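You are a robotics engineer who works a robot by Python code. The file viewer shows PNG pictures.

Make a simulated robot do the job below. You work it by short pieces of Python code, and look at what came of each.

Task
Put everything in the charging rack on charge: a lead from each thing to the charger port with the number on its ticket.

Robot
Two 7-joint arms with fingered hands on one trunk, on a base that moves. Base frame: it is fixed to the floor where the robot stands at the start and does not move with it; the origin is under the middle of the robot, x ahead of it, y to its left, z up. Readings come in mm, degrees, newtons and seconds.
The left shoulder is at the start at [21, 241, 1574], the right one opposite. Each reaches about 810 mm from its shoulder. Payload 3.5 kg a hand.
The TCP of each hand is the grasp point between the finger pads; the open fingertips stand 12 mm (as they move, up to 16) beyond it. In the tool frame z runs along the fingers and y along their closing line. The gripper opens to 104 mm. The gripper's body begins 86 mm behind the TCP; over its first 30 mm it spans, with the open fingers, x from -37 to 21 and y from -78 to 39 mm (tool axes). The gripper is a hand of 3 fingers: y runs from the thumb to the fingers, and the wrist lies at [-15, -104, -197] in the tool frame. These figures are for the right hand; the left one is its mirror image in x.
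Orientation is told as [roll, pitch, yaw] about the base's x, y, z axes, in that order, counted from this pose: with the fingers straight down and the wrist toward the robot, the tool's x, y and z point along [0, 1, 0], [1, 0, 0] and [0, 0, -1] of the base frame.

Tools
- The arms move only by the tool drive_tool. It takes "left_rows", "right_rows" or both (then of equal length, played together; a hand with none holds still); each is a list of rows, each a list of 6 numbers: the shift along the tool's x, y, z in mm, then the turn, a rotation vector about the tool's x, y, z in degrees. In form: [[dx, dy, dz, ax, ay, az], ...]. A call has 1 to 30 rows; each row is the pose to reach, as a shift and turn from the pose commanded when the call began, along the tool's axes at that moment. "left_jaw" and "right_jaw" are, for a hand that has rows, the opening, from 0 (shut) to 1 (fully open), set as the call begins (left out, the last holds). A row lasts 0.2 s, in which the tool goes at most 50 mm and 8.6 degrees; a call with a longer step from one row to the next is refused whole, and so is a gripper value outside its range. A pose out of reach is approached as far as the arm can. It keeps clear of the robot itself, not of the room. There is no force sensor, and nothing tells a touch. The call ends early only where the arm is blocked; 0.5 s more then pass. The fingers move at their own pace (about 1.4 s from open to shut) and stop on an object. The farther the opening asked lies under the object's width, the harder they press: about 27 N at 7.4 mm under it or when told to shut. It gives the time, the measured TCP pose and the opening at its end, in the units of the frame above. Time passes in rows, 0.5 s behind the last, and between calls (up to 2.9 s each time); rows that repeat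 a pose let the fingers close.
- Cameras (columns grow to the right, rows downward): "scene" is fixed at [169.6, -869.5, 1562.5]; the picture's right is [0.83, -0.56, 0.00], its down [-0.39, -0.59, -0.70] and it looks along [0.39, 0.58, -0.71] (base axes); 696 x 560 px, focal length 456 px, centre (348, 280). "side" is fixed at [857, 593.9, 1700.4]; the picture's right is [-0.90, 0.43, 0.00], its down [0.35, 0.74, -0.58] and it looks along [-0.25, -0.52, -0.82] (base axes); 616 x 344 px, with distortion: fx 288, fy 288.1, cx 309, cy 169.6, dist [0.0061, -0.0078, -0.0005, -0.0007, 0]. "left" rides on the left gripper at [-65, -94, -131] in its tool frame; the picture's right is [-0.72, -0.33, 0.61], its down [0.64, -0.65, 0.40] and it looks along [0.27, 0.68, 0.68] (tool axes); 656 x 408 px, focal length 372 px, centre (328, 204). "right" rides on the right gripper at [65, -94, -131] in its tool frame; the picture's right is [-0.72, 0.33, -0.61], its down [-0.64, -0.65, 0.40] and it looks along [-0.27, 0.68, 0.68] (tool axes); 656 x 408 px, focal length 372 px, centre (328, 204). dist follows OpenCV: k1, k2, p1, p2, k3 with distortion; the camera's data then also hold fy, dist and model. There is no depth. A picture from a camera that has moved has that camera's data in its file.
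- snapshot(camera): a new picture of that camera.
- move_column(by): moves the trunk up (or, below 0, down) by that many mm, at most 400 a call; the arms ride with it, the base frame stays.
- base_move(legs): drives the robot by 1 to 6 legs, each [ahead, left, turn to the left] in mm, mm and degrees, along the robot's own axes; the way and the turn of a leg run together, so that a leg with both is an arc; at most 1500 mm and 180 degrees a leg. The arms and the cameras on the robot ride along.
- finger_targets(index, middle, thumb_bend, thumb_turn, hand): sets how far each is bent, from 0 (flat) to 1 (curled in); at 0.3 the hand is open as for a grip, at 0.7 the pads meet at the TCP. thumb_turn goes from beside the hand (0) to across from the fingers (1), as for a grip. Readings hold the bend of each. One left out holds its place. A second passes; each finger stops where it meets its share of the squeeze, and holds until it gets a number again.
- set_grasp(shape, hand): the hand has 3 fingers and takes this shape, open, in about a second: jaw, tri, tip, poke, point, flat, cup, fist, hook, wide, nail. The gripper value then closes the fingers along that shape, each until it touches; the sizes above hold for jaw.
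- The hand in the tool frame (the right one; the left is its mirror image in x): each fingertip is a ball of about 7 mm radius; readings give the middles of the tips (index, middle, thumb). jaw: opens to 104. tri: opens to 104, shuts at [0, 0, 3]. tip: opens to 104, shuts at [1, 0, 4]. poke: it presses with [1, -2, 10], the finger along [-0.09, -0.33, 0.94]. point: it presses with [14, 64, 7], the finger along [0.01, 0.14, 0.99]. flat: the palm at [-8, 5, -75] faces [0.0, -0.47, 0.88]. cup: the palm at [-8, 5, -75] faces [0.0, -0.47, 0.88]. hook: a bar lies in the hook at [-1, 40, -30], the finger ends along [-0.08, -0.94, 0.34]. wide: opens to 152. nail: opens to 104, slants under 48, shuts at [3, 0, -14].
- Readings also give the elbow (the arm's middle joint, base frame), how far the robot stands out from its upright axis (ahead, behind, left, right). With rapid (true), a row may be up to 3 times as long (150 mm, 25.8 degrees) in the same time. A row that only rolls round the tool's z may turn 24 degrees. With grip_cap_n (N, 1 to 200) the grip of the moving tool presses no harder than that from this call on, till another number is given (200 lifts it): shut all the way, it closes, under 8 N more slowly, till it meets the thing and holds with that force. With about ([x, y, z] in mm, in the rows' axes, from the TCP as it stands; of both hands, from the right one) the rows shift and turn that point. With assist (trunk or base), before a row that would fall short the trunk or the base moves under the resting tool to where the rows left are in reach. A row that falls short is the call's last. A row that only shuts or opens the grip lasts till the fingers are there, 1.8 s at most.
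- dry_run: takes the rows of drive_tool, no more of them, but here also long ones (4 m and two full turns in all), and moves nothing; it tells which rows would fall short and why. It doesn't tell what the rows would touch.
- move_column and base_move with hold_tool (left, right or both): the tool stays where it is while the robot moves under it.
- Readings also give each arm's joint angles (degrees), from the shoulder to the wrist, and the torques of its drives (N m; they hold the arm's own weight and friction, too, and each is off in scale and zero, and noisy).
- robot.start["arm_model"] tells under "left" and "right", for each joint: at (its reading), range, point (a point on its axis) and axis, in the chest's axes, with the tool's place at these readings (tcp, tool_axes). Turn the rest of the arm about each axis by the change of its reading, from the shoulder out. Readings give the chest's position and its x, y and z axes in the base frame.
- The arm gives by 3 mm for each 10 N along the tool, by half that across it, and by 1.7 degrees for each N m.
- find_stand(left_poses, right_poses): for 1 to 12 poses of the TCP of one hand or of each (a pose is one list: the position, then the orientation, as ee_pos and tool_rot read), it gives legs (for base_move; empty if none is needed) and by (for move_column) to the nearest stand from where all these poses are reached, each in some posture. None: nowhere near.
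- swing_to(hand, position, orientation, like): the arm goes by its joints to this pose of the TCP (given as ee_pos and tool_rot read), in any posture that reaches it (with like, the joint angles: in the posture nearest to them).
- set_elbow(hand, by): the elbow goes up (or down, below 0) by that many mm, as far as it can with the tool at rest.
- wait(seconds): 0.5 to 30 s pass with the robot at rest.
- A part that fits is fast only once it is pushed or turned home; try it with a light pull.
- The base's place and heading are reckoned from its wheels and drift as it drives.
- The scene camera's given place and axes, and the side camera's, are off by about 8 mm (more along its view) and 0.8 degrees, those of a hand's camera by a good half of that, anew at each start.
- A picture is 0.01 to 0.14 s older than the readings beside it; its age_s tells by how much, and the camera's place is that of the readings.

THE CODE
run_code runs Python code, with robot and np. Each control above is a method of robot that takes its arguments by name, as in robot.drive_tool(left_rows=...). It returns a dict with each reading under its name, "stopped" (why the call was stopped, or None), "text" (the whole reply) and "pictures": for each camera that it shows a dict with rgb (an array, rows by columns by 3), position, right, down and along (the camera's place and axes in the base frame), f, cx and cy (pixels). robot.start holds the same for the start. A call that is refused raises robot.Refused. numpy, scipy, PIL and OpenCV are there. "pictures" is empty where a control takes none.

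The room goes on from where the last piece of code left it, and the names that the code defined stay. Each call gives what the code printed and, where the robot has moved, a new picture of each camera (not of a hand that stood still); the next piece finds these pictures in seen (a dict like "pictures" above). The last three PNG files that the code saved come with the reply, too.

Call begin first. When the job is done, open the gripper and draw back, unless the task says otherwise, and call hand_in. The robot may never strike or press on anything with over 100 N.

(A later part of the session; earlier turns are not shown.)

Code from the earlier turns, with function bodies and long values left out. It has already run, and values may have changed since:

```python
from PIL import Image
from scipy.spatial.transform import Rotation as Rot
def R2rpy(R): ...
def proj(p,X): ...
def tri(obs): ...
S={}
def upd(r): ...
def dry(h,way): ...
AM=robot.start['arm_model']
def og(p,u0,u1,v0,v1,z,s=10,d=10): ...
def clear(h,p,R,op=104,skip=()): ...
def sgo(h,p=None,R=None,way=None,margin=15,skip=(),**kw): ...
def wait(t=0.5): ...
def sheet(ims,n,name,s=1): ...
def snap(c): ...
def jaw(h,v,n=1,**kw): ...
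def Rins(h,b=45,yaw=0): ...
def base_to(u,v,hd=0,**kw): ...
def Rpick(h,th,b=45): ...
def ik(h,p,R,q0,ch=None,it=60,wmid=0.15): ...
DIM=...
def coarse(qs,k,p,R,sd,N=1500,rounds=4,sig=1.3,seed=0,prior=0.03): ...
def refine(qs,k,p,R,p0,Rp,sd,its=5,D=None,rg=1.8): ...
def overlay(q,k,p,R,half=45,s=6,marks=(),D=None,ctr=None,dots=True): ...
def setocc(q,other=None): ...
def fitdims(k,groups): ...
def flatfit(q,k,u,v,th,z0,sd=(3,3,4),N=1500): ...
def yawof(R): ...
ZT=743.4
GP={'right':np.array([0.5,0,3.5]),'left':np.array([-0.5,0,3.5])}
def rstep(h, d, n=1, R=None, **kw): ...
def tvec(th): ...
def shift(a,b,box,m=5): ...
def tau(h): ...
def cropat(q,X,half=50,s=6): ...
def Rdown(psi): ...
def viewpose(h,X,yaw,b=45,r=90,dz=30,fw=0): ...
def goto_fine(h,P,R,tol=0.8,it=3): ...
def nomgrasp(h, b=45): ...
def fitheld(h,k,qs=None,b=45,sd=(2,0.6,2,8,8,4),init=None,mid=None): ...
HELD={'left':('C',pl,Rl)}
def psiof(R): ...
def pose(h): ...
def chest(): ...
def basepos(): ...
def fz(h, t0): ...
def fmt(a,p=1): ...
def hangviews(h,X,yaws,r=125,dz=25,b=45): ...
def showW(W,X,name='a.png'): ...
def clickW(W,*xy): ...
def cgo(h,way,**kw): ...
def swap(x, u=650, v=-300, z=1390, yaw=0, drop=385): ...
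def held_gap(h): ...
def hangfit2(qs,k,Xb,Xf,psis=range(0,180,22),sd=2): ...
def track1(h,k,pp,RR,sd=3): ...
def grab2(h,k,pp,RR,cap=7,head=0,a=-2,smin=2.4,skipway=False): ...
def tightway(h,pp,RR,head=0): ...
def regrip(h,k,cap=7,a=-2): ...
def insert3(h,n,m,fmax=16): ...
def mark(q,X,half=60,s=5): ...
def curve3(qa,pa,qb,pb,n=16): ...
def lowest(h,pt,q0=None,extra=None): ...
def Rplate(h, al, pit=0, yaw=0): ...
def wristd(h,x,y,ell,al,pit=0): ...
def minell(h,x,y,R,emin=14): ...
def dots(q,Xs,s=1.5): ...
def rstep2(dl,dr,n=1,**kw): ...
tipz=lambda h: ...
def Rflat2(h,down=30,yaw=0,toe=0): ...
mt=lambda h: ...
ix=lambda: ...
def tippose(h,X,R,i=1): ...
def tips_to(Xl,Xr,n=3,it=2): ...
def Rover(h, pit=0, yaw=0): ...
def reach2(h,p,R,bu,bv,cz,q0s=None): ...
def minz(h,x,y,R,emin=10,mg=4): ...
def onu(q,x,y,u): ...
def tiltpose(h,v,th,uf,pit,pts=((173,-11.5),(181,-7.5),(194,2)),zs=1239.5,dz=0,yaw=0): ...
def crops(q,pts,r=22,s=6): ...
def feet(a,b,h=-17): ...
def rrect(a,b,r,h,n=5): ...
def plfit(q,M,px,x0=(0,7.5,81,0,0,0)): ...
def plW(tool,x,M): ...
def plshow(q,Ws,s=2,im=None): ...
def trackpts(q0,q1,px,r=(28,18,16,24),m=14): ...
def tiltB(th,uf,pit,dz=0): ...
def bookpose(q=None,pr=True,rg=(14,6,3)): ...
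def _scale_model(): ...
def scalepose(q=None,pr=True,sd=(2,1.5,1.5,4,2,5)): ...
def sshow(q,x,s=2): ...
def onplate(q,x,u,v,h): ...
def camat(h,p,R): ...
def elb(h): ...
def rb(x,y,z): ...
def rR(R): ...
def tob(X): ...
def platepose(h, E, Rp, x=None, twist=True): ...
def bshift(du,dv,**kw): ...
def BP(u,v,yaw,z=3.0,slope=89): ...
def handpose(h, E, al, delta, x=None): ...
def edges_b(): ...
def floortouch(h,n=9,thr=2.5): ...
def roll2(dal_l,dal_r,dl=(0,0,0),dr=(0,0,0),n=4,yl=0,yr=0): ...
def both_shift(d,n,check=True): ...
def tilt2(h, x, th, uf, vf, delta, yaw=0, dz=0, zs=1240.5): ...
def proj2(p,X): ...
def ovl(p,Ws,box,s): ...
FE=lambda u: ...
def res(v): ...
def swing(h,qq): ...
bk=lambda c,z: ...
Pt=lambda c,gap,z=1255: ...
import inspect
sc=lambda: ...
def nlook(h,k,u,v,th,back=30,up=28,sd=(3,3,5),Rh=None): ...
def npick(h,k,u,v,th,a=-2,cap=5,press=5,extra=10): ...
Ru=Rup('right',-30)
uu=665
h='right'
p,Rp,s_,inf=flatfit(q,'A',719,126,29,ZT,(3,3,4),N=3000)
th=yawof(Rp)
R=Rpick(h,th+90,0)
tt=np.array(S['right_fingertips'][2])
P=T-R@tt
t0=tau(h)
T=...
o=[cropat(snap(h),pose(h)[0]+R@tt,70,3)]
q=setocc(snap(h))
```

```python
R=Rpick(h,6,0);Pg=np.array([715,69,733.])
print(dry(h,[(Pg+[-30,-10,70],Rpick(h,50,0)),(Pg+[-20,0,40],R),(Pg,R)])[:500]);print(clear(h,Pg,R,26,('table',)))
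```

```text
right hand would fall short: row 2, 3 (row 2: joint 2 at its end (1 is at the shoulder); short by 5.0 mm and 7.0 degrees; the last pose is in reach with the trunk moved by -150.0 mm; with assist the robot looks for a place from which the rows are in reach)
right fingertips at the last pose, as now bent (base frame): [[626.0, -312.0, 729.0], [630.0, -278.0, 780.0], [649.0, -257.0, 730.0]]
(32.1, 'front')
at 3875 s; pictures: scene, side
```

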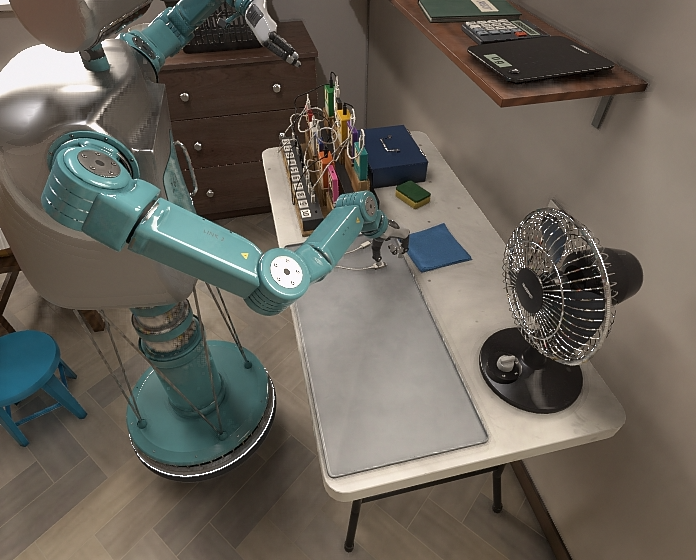

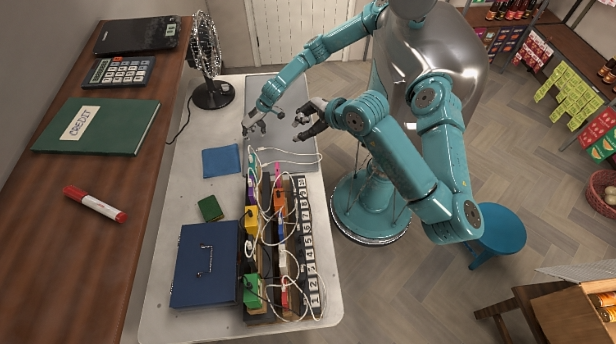

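```python
q0=np.array(S['right_joint angles']);print(q0.round(),np.array(AM['right']['range']).tolist())
for bv in (100,180,240,300,360):
  for cz in (1200,1150):
    ch=(np.array([195 if cz==1200 else 205,bv,cz]),chest()[1]);q=q0
    for p_,R_ in [(Pg+[-30,-10,70],Rpick(h,50,0)),(Pg+[-20,0,40],R),(Pg-[0,0,6],R)]:
        q,e,mg,el=ik(h,p_,R_,q,ch,it=80)
    print(bv,cz,round(e,1),round(mg),q.round(),el.round())
```

```text
[ 60.  17. -69.  76.  28. -60.  45.] [[-66.0, 170.0], [-23.0, 147.0], [-147.0, 147.0], [2.0, 144.0], [-164.0, 164.0], [-115.0, 115.0], [-172.0, 172.0]]
100 1200 122.4 0 [ 66. -23. -60.   2.   9. -85. 128.] [ 450.   -1. 1070.]
100 1150 121.1 0 [ 72. -23. -79.   2.  31. -89. 126.] [ 466.    2. 1036.]
180 1200 15.4 1 [ 66. -22. -59.   4.   9. -81. 122.] [ 454.   72. 1069.]
180 1150 0.0 16 [ 70.  -6. -84.  39.  38. -99. 132.] [ 488.   -3. 1012.]
240 1200 0.0 17 [ 59.  -6. -55.  30.   6. -91. 120.] [ 457.   52. 1025.]
240 1150 0.0 15 [  70.    7.  -87.   53.   41. -100.  134.] [ 494.   -9. 1011.]
300 1200 0.0 21 [ 54.   4. -51.  44.   4. -94. 115.] [ 446.   57. 1004.]
300 1150 0.0 16 [ 70.  17. -85.  61.  40. -99. 132.] [ 487.   -2. 1010.]
360 1200 0.0 23 [ 53.  13. -51.  49.   7. -92. 112.] [ 439.   72. 1000.]
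360 1150 0.0 18 [ 68.  25. -82.  66.  37. -97. 127.] [ 472.   16. 1008.]
at 3875 s; pictures: none, as the robot has not moved
```

```python
cgo(h,[([680,-40,900],Rpick(h,80,10))],step=30);print(pose('left')[0],elb('left'))
base_to(150,310,hold_tool='right');print(basepos(),pose(h)[0])
upd(robot.set_grasp(shape='nail',hand='right'));jaw(h,26/104,n=3)
t=dry(h,[(Pg+[-30,-20,90],Rpick(h,40,0)),(Pg+[-30,0,40],R),(Pg-[0,0,6],R)]);print(t[:300])
if 'every row' in t:
    cgo(h,[(Pg+[-30,-20,90],Rpick(h,40,0))],step=30,skip=('table',))
    q,p,Rp=nlook(h,'A',717,69,6,back=30,up=40,sd=(6,6,6));overlay(q,'A',p,Rp,70,4).save('a.png');print(elb(h))
```

```text
[ 574.6  365.5 1169.9] [ 276.9  631.4 1167. ]
(array([152.6, 303.4]), -0.2835838262435786) [678.3 -41.1 899.6]
every row is in reach
right fingertips at the last pose, as now bent (base frame): [[631.0, -305.0, 741.0], [630.0, -279.0, 775.0], [647.0, -267.0, 742.0]]
plug [716.2  64.  747.9] 6.7 4.35 0.43 133
[426.1   6.1 988. ]
at 3888 s; pictures: scene, right, left, side, a.png
```

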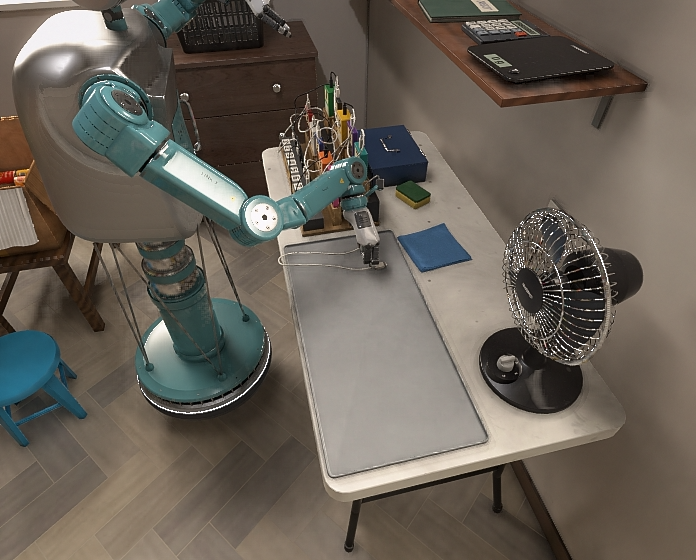

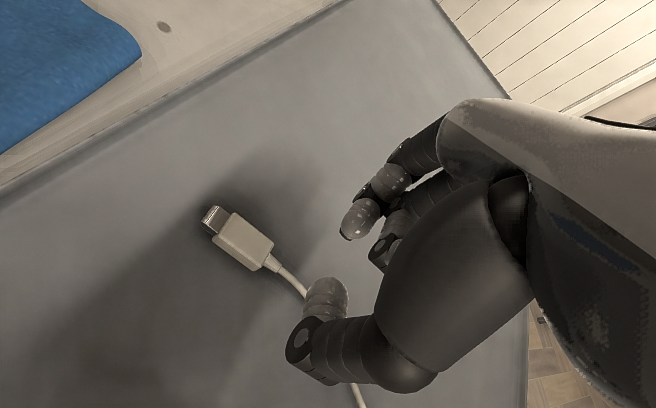

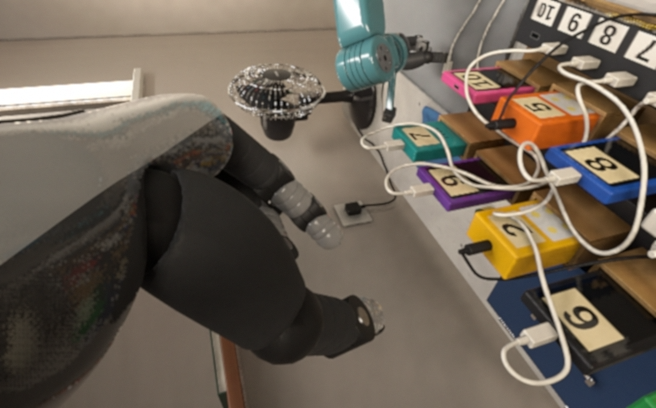

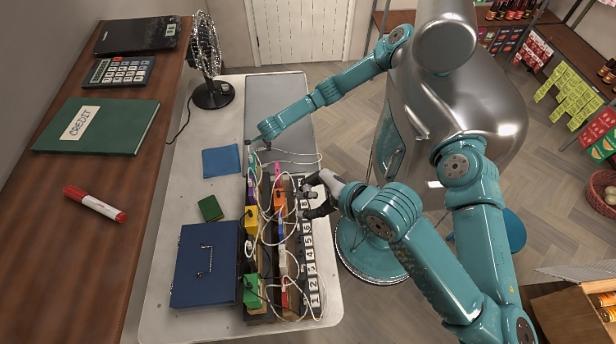

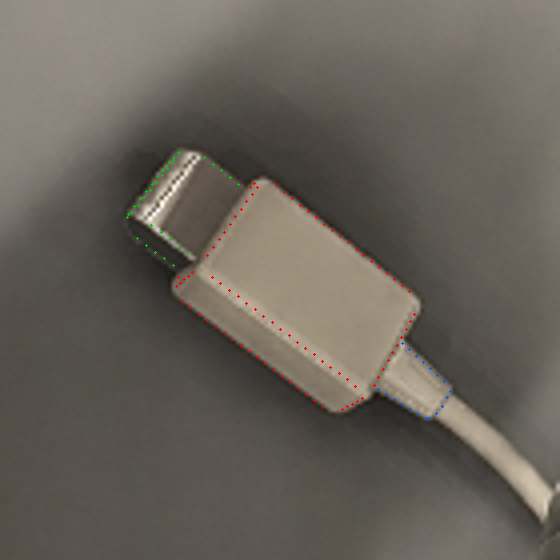

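```python
o=npick('right','A',p[0],p[1],yawof(Rp));sheet(o,4,'a.png')
```

```text
plug [715.8  66.  747.9] 6.8 3.58 0.39 103
down 9.4:0 7.1:0 5.5:-0 5.0:0 3.0:-0 2.2:0 1.4:0 1.0:2 1.0:6
at [1.5 -2.2 1.0] [[2.3, 20.5, -14.5], [-9.7, -4.5, -48.8], [2.1, -20.4, -14.2]]
shut 13.5 [[3.6, 13.4, -14.4], [-7.5, -4.3, -54.6], [3.2, -14.7, -16.0]] 6.0
lifted 12.4 [[4.3, 12.7, -14.8], [-8.6, -2.9, -57.4], [3.4, -14.1, -15.1]]
at 3899 s; pictures: scene, right, side, a.png
```

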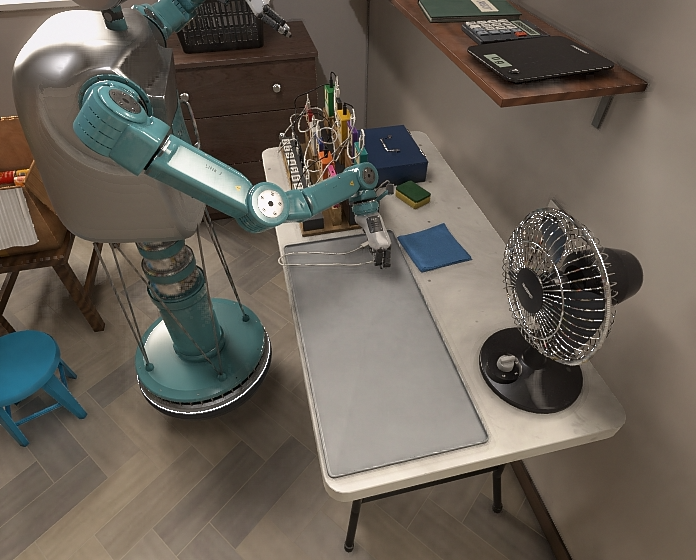

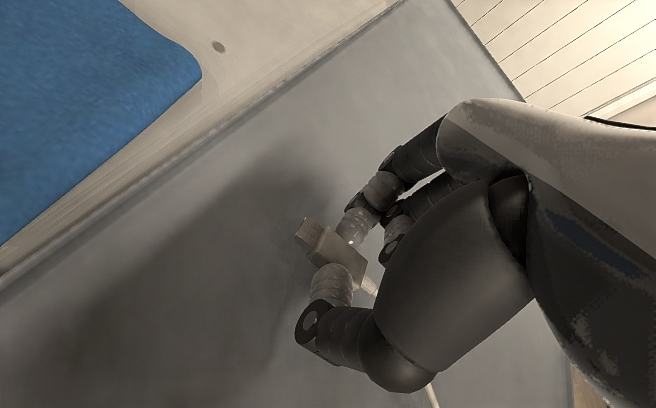

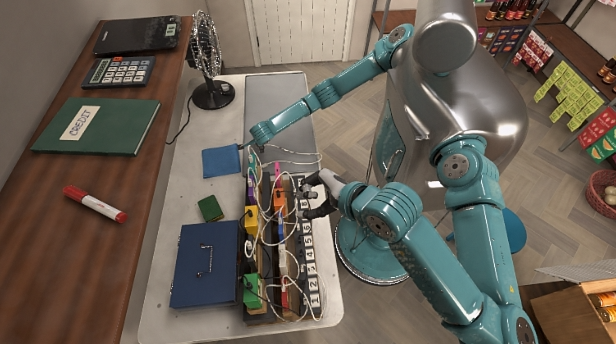

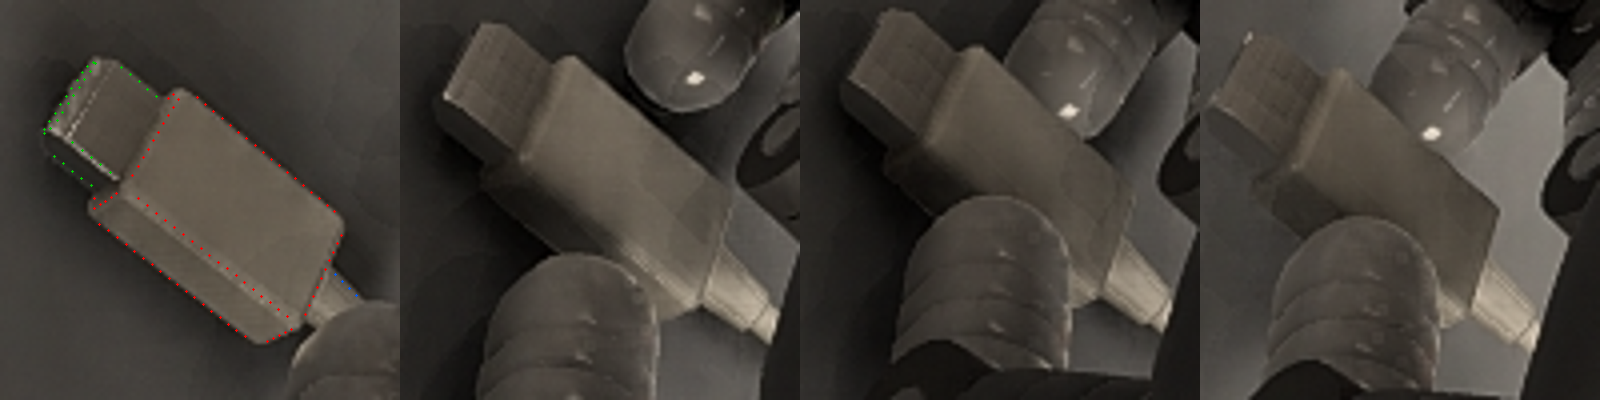

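```python
h='right';q0=snap(h);p,R=pose(h)
cgo(h,[(p+[0,-20,45],R),([690,-40,860],Rpick(h,55,10))],step=18,ang=5,skip=('table',));print(S['right_opening'])
base_to(150,130,hold_tool='right');print(basepos(),pose(h)[0],S['right_opening'])
cgo(h,[([668,-50,930],Rpick(h,72,25))],step=20,ang=6);upd(robot.move_column(by=55))
cgo(h,[([uu,-60,1100],Rpick(h,60,70)),([uu,-60,1200],Ru)],step=20,ang=6);print(S['right_opening'],S['right_fingertips'])
q1=snap(h);sheet([Image.fromarray(q['rgb']).crop((275,195,395,315)).resize((480,480),Image.BICUBIC) for q in(q0,q1)],2,'a.png')
```

```text
12.1
(array([146.5, 131.2]), -0.2835838262435786) [688.8 -40.3 861.7] 12.0
11.7 [[4.2, 11.1, -13.8], [-8.6, -2.9, -57.4], [2.3, -15.2, -15.6]]
at 3912 s; pictures: scene, right, left, side, a.png
```

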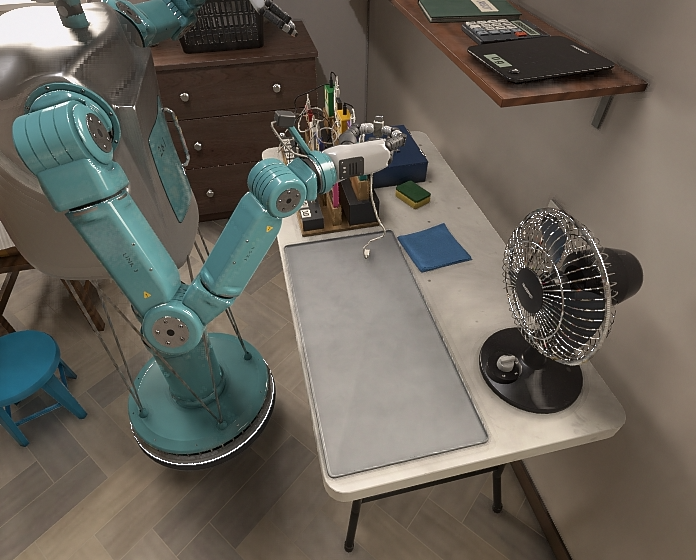

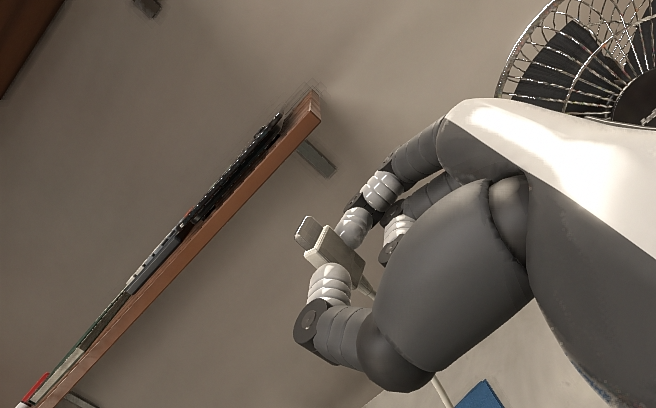

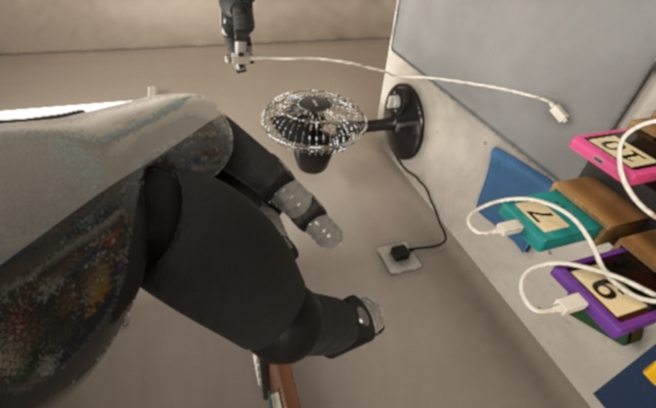

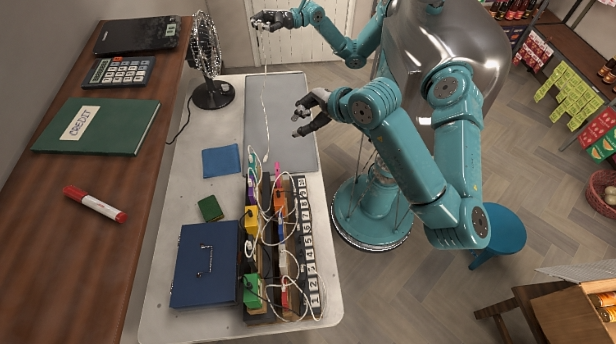

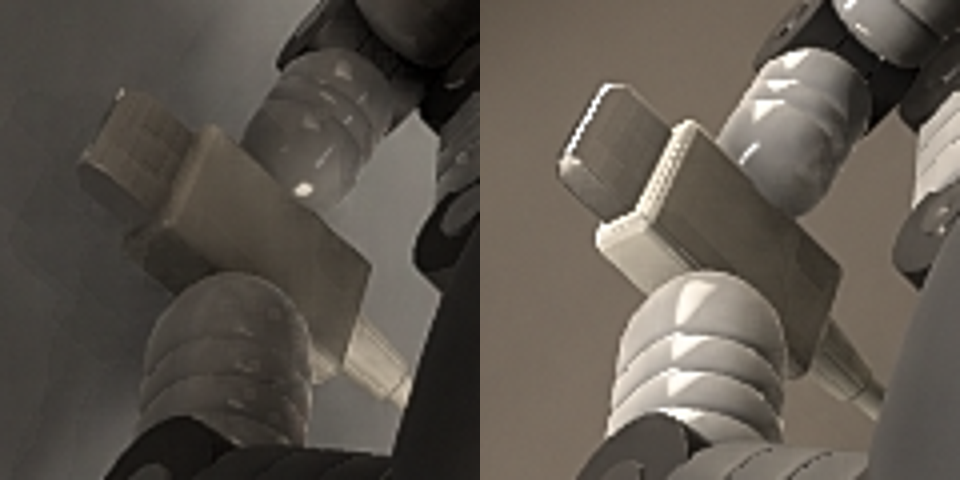

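```python
base_to(150,-80,hold_tool='right')
cgo(h,[([uu,-60,1330],Ru)],step=14,ang=6);base_to(150,-150);cgo(h,[([uu,-130,1485],Ru)],step=18,ang=6);wait(3)
print(basepos(),pose(h)[0],S['right_opening'],chest()[0],pose('left')[0])
X=pose('right')[0]+[-8,-13,-520];ql=snap('left');print(proj(ql,X),proj(snap('scene'),X),proj(snap('side'),X))
```

```text
go err right 3.2 0.3
go err right 3.1 0.4
(array([ 153.5, -145.7]), -0.5835838262435793) [ 664.1 -133.3 1484.8] 11.7 [ 184.9 -148.5 1255.6] [ 579.2  118.7 1225.8]
[455.5 103.1] [373.4 262.7] [272.1  74.3]
at 3927 s; pictures: scene, right, left, side
```

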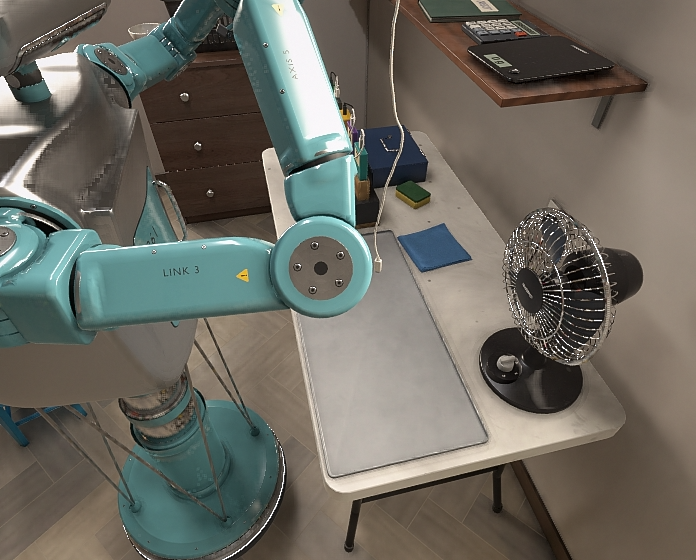

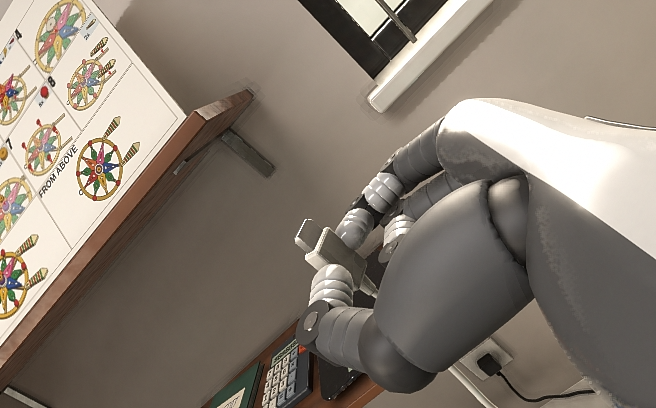

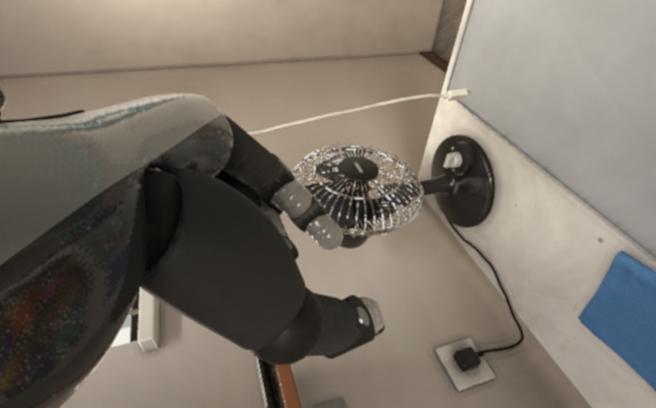

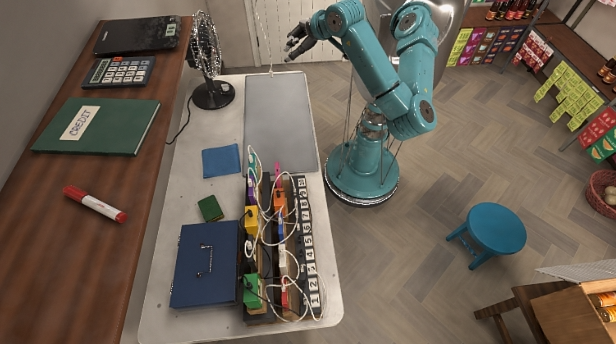

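```python
X,e=tri([(ql,457,94),(snap('scene'),378,266),(snap('side'),271,74)]);print(X,e)
Pv,Rv=viewpose('left',X,10,45,125,25)
cgo('left',[([585,80,1080],Rins('left')),(Pv+[-10,30,20],Rv)],step=30)
W=hangviews('left',X,(10,-35));showW(W,X);print(S['right_opening'])
```

```text
[ 658.  -156.4  959.3] [8.5, 6.1, 2.9]
11.7
at 3936 s; pictures: scene, left, side, a.png
```

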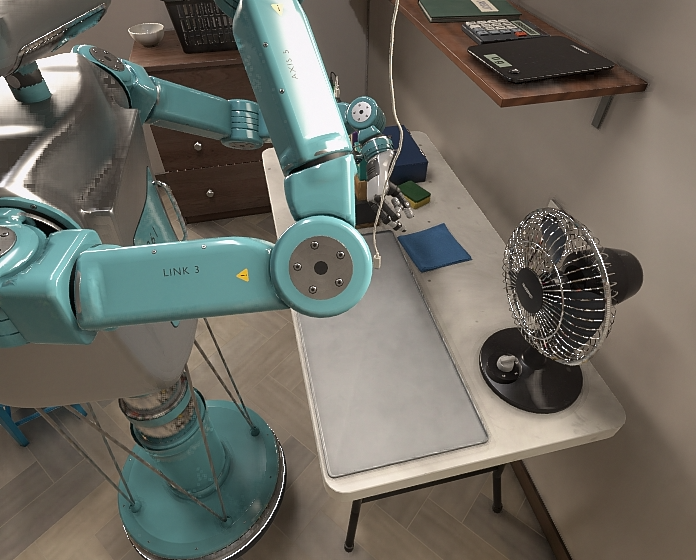

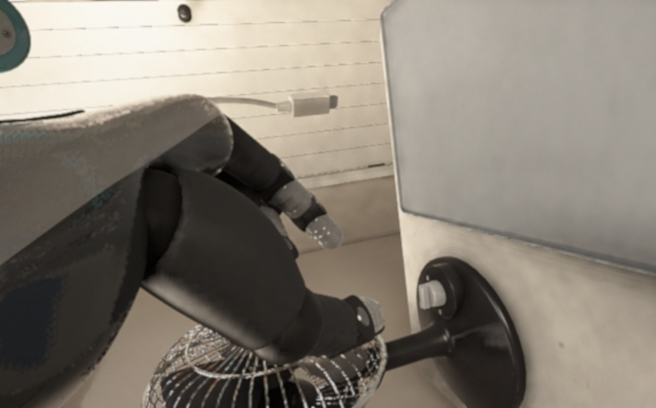

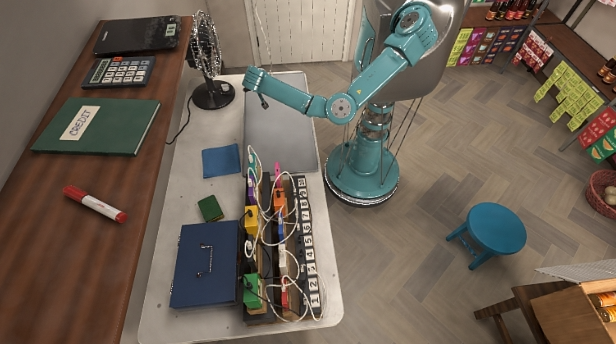

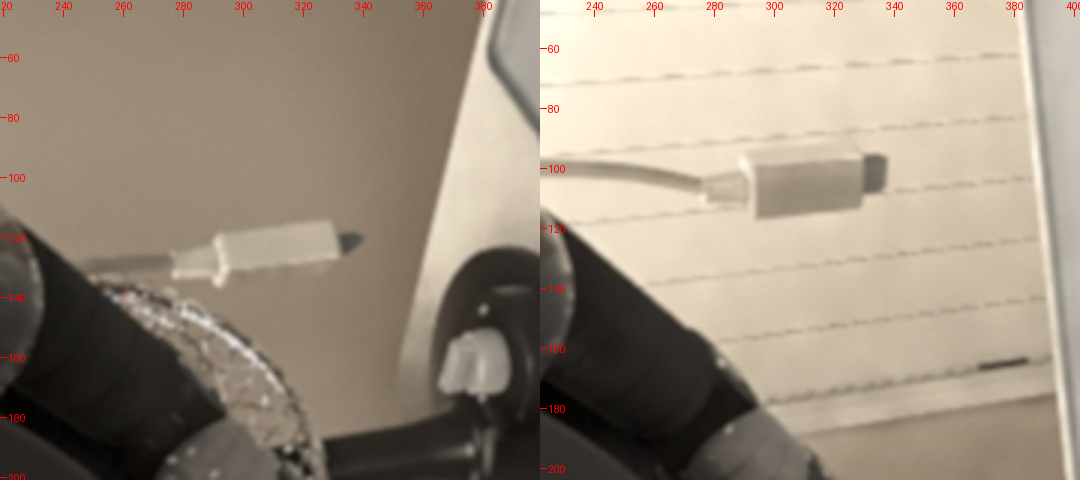

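```python
qa=snap('left');wait(.7);qb=snap('left');print(shift(W[1],qa,(280,85,345,125),10),shift(W[1],qb,(280,85,345,125),10))
Xb,e1=clickW(W,(220,261),(748,187));Xf,e2=clickW(W,(335,241),(862,176));print(Xb,e1,Xf,e2,np.linalg.norm(Xf-Xb))
pp,RR=hangfit2(W,'C',Xb,Xf)
sheet([overlay(q,'C',pp,RR,45,6) for q in W],2,'a.png');print(RR.round(2))
way,Rg,n,Pg=tightway('left',pp,RR,0);print(R2rpy(Rg),n,Pg);print(dry('left',way+[(Pg,Rg)])[:300])
```

```text
[-0. -0.  1.] [-0.1 -0.   1. ]
[ 646.3 -138.9  976.8] [0.1, 0.1] [ 646.1 -141.   950.6] [0.1, 0.1] 26.279785684719542
hang [ 646.  -140.6  964.4] axis [-0.0, -0.06, -1.0] psi 134.6 [(132, 3.22), (154, 3.19), (110, 3.12), (176, 3.02)] 0.35 [0.1 0.1 0.1 1.  0.4 0.7]
[[-0.  -0.7  0.7]
 [-0.1  0.7  0.7]
 [-1.  -0.  -0. ]]
[ 42.4  -2.3 -45.4] [ 0.7  0.7 -0. ] [ 644.5 -142.   967.3]
every row is in reach
left fingertips at the last pose, as now bent (base frame): [[482.0, -455.0, 967.0], [448.0, -436.0, 1009.0], [470.0, -410.0, 965.0]]
at 3937 s; pictures: scene, side, a.png
```

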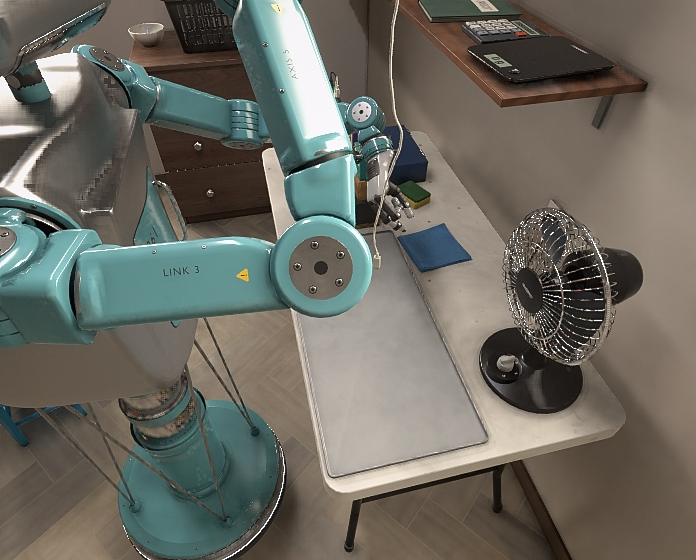

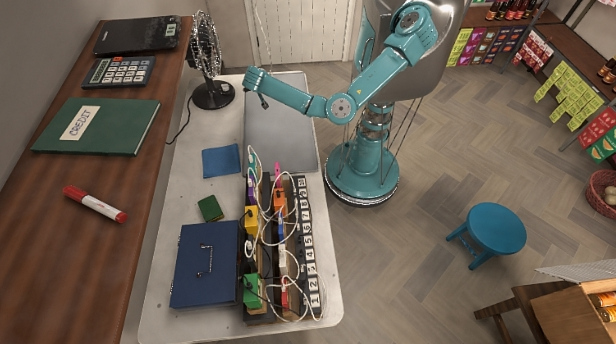

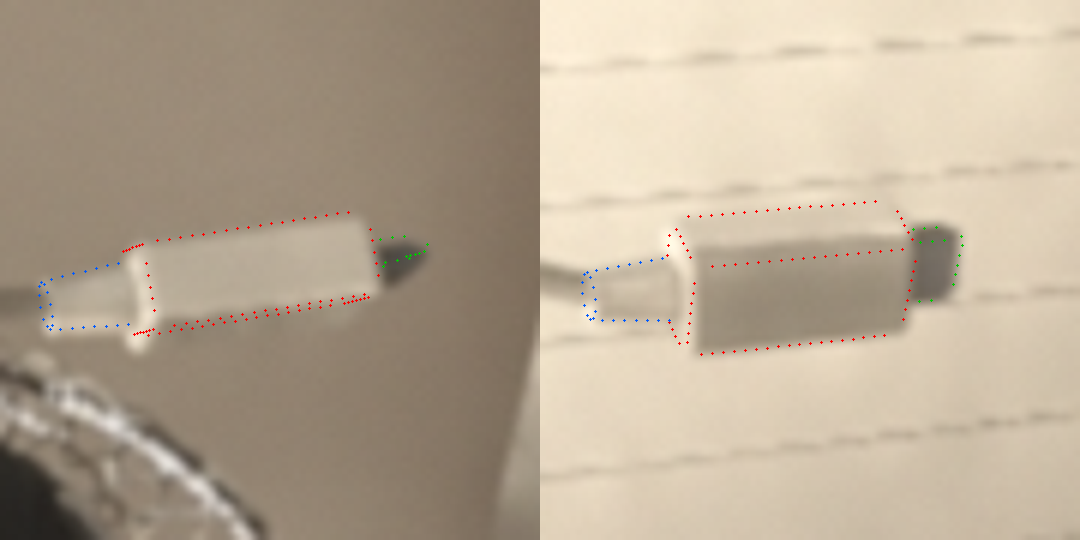

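```python
D0=dict(DIM['C'])
res_=[]
for hw in (6,6.4,6.8):
  DIM['C']['hw']=hw
  for psi in (135,142,149,156):
    ax=RR[:,0];T_=Rot.align_vectors([ax],[[0,0,-1.]])[0].as_matrix()
    p1,R1,s1=coarse(W,'C',pp,T_@Rdown(psi),[1,1,1,2,2,2],N=2000,rounds=4,prior=0.0);res_.append((round(float(s1),2),hw,round(psiof(R1),1),p1,R1))
DIM['C'].update(D0)
for r_ in res_: print(r_[:4])
```

```text
(3.23, 6, 133.9, array([ 646. , -140.7,  964.2]))
(3.22, 6, 134.3, array([ 646. , -140.7,  964.2]))
(3.2, 6, 148.6, array([ 646. , -138.9,  964.8]))
(3.17, 6, 151.1, array([ 646.1, -138.9,  964.7]))
(3.17, 6.4, 134.1, array([ 646. , -140.6,  964.4]))
(3.18, 6.4, 133.5, array([ 646. , -140.7,  964.4]))
(3.17, 6.4, 146.0, array([ 646. , -139. ,  964.8]))
(3.12, 6.4, 151.0, array([ 646.2, -138.8,  964.8]))
(3.09, 6.8, 134.5, array([ 645.5, -140.1,  964.7]))
(3.08, 6.8, 133.5, array([ 646. , -140.5,  964.4]))
(3.02, 6.8, 146.0, array([ 646.2, -139.1,  964.8]))
(2.95, 6.8, 149.7, array([ 646.3, -138.9,  964.8]))
at 3937 s; pictures: none, as the robot has not moved
```

```python
W2=hangviews('left',pp,(-10,20,50),r=110,dz=20)
allW=W+W2;res_=[]
for psi in (128,135,142,149,156):
    p1,R1,s1=coarse(allW,'C',pp,T_@Rdown(psi),[1.5,1.5,1.5,3,2,2],N=2500,rounds=5,prior=0.0);res_.append((round(float(s1),2),round(psiof(R1),1),p1,R1));print(res_[-1][:3])
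_,_,p1,R1=max(res_,key=lambda r:r[0]);pp,RR,inf=refine(allW,'C',p1,R1,p1,R1,[3,3,3,10,4,4],its=4);print(pp,psiof(RR),RR[:,0],inf['rms'])
sheet([overlay(q,'C',pp,RR,40,5) for q in allW],3,'a.png')
```

```text
go err left 3.1 0.2
(3.03, 142.6, array([ 646.4, -139.2,  965.3]))
(3.05, 143.9, array([ 646.3, -139. ,  965.3]))
(3.08, 145.3, array([ 646.3, -138.8,  965.4]))
(3.08, 146.1, array([ 646.4, -138.9,  965.4]))
(3.05, 148.0, array([ 646.4, -138.8,  965.4]))
[ 646.3 -139.   965.2] 144.90863424907567 [-0. -0. -1.] 0.4
at 3944 s; pictures: scene, left, side, a.png
```

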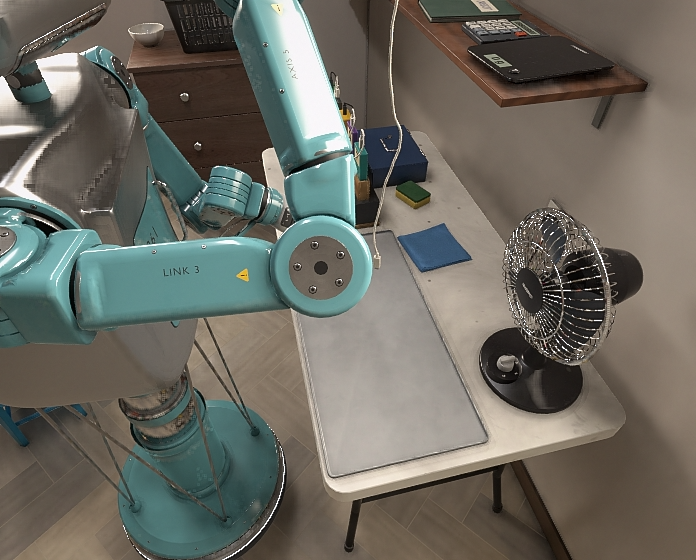

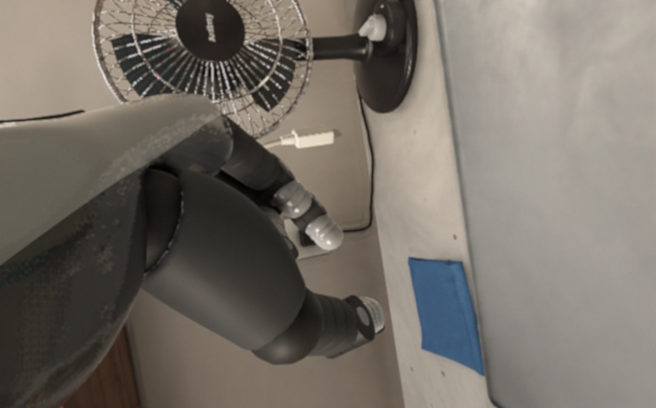

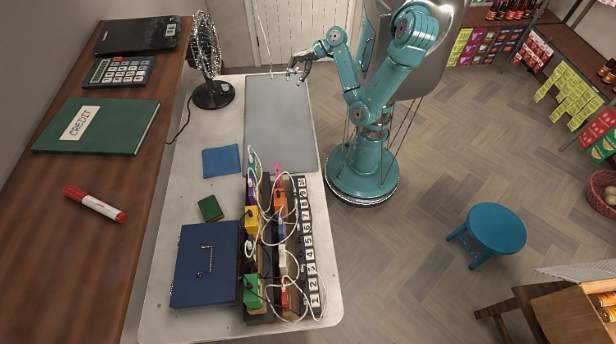

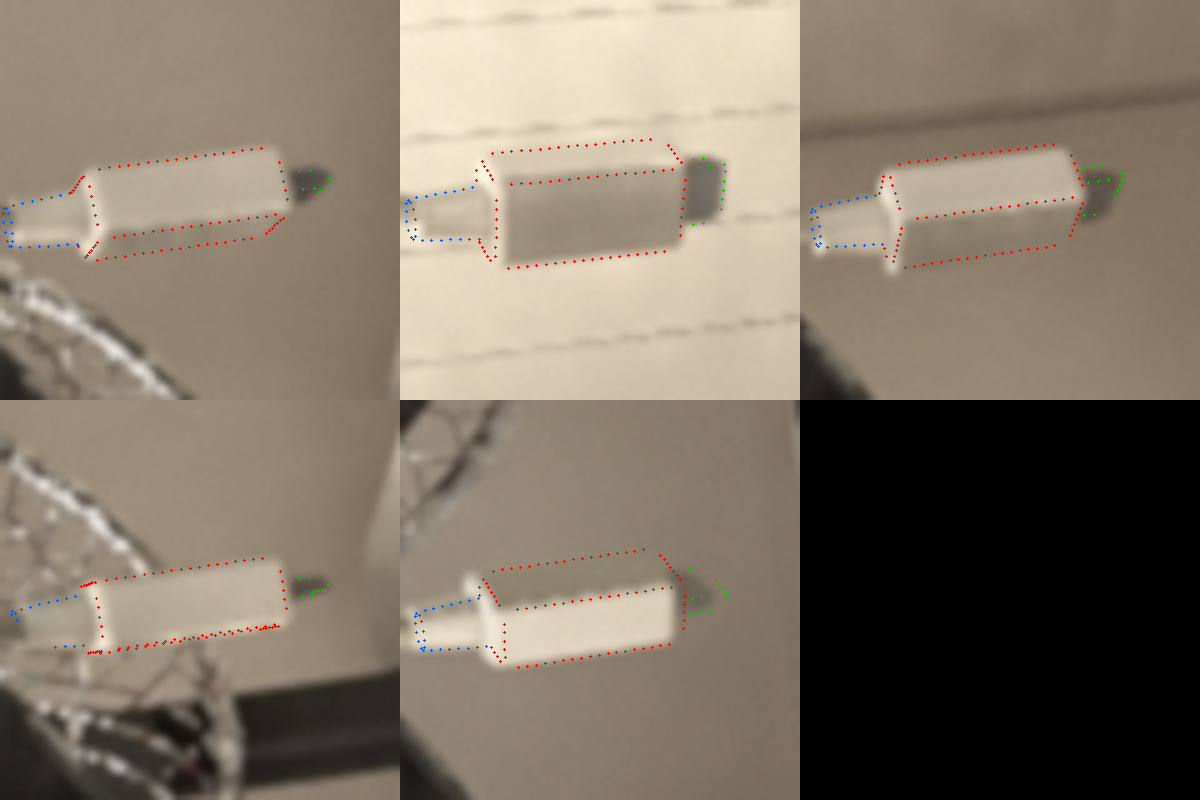

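```python
src=inspect.getsource(fitdims).replace('def fitdims(k,groups)','def fitdims2(k,groups)').replace("p,R,_=coarse(qs,k,np.array(p0,float),Rflat(th),[3,3,1.5,0,0,3],N=3000,rounds=5)","p,R=p0,th").replace("*[.1,.1,1]","").replace("                r.append(R[:2,2]/0.01)\n","").replace("[.5,.5,.3,0,0,0]","[.5,.5,.5,0,0,0]")
exec(src);D,oo=fitdims2('C',[(allW,pp,RR)]);sheet(oo,3,'a.png');print(DIM['C'])
```

```text
C {'hl': 12.72, 'hw': 6.2, 'hn': 4.34, 'tl': 6.43, 'tw': 4.25, 'tn': 1.25} [array([ 646.4, -139.1,  965.1])]
{'hl': 12.7, 'hw': 6, 'hn': 4.5, 'tl': 7, 'tw': 4.1, 'tn': 1.25}
at 3944 s; pictures: a.png
```

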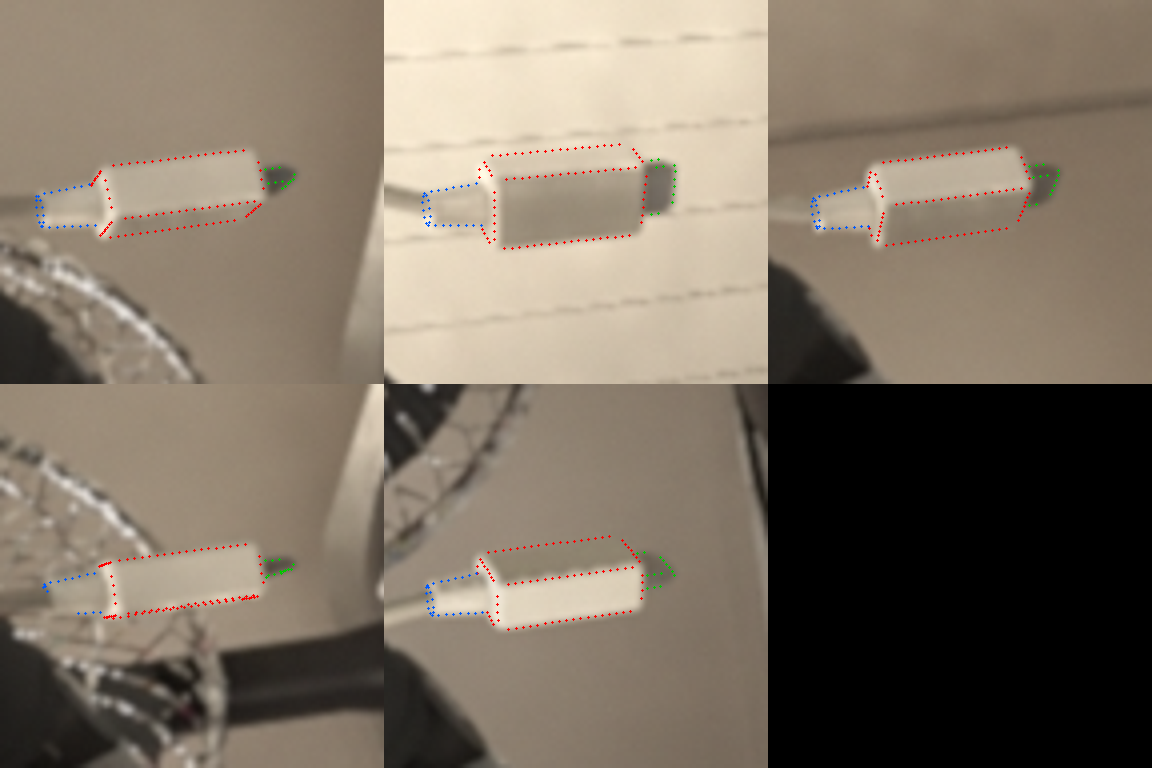

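```python
way,Rg,n,Pg=tightway('left',pp,RR,0);print(R2rpy(Rg),n,Pg,elb('left'));t=dry('left',way+[(Pg,Rg)]);print(t[:250])
if 'every row' in t:
    ok,o,n_=grab2('left','C',pp,RR,7,head=0,a=-3);sheet(o,3,'a.png');print(ok,S['left_fingertips'],S['right_opening'],elb('left'))
    if ok: pl,Rl,oo=fitheld('left','C',None,sd=(3,.4,3,10,6,4))
```

```text
[ 43.6  -0.6 -35.1] [ 0.6  0.8 -0. ] [ 645.1 -140.7  968.1] [312.3 107.6 968.1]
every row is in reach
left fingertips at the last pose, as now bent (base frame): [[485.0, -453.0, 963.0], [449.0, -441.0, 1006.0], [465.0, -410.0, 963.0]]
stand-off [-2.2 2.5 -5.4] 4.11
moved [-0.0 1.4 -0.7] off [0.4 0.3 -0.5] 3.91
gap 12.2
held left offs(a,w,n) [ 2.3  4.1 -3.2] rot [ 2.1 -6.7 -4.7] 3.39 0.45 56 [0.6 1.  1.4 2.2 1.5 1.3]
True [[-1.1, 12.1, 2.9], [8.1, -2.9, -58.7], [0.2, -10.7, 3.2]] 11.7 [ 419.8   75.3 1041.5]
held left offs(a,w,n) [ 3.2  2.3 -0.9] rot [ 2.3 -4.8 -2.6] 3.22 0.53 57 [0.5 0.9 1.3 2.4 1.6 1.4]
at 3955 s; pictures: scene, left, side, a.png
```

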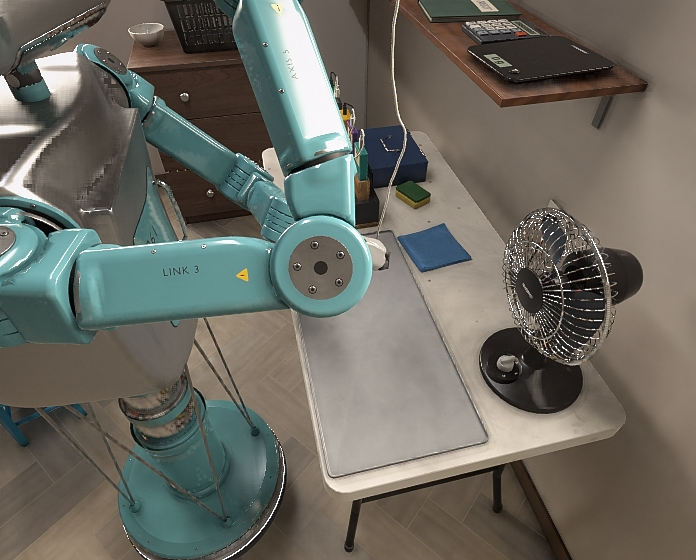

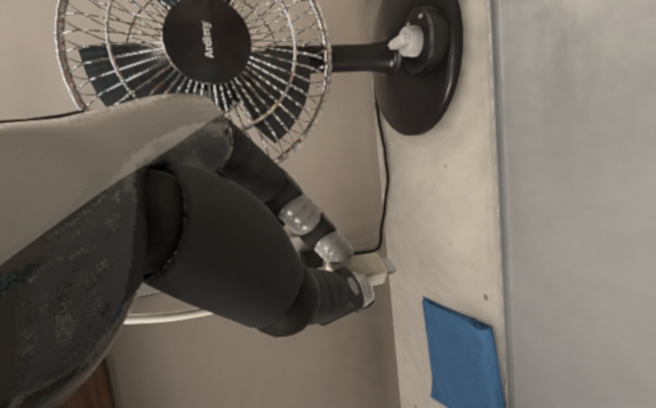

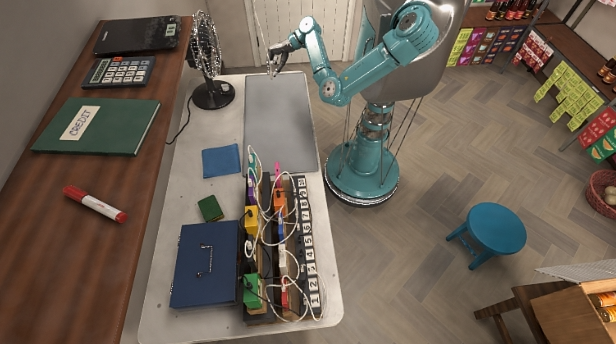

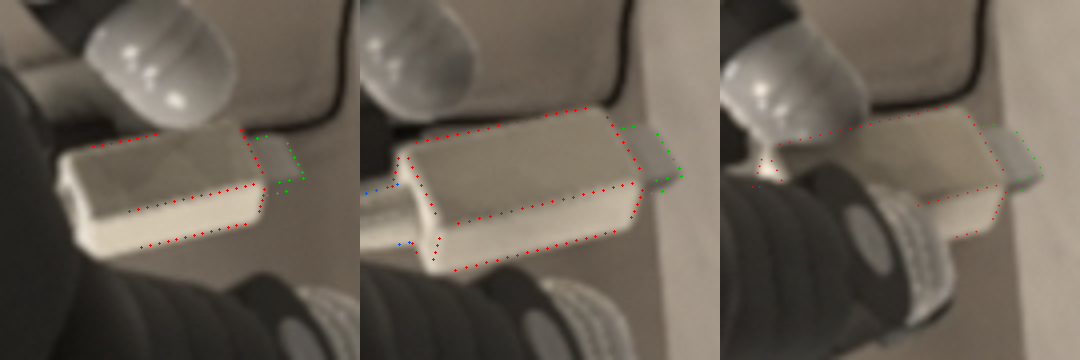

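```python
p,R=pose('left');cgo('left',[(p+[5,5,15],Rins('left'))],step=15,ang=5);wait(1)
pl,Rl,oo=fitheld('left','C',None,sd=(3,.4,3,10,6,4));HELD['left']=('C',pl,Rl);print(held_gap('left'));qb=snap('left')
n_off=(nomgrasp('left').T@(pl-GP['left']))[2]
if abs(n_off)<2.5 and held_gap('left')>11:
    swap('right',u=665,v=-130);print(held_gap('left'),S['right_opening'])
qc=snap('left');sheet([oo[0].resize((420,420))]+[Image.fromarray(q['rgb']).crop((290,210,430,330)).resize((490,420),Image.BICUBIC) for q in(qb,qc)],3,'a.png')
```

```text
held left offs(a,w,n) [ 5.8 -0.9  4.8] rot [ 1.  -5.9 -0.3] 2.95 0.3 44 [0.3 0.4 0.6 3.3 1.6 1.1]
11.8
at 3959 s; pictures: scene, left, side, a.png
```

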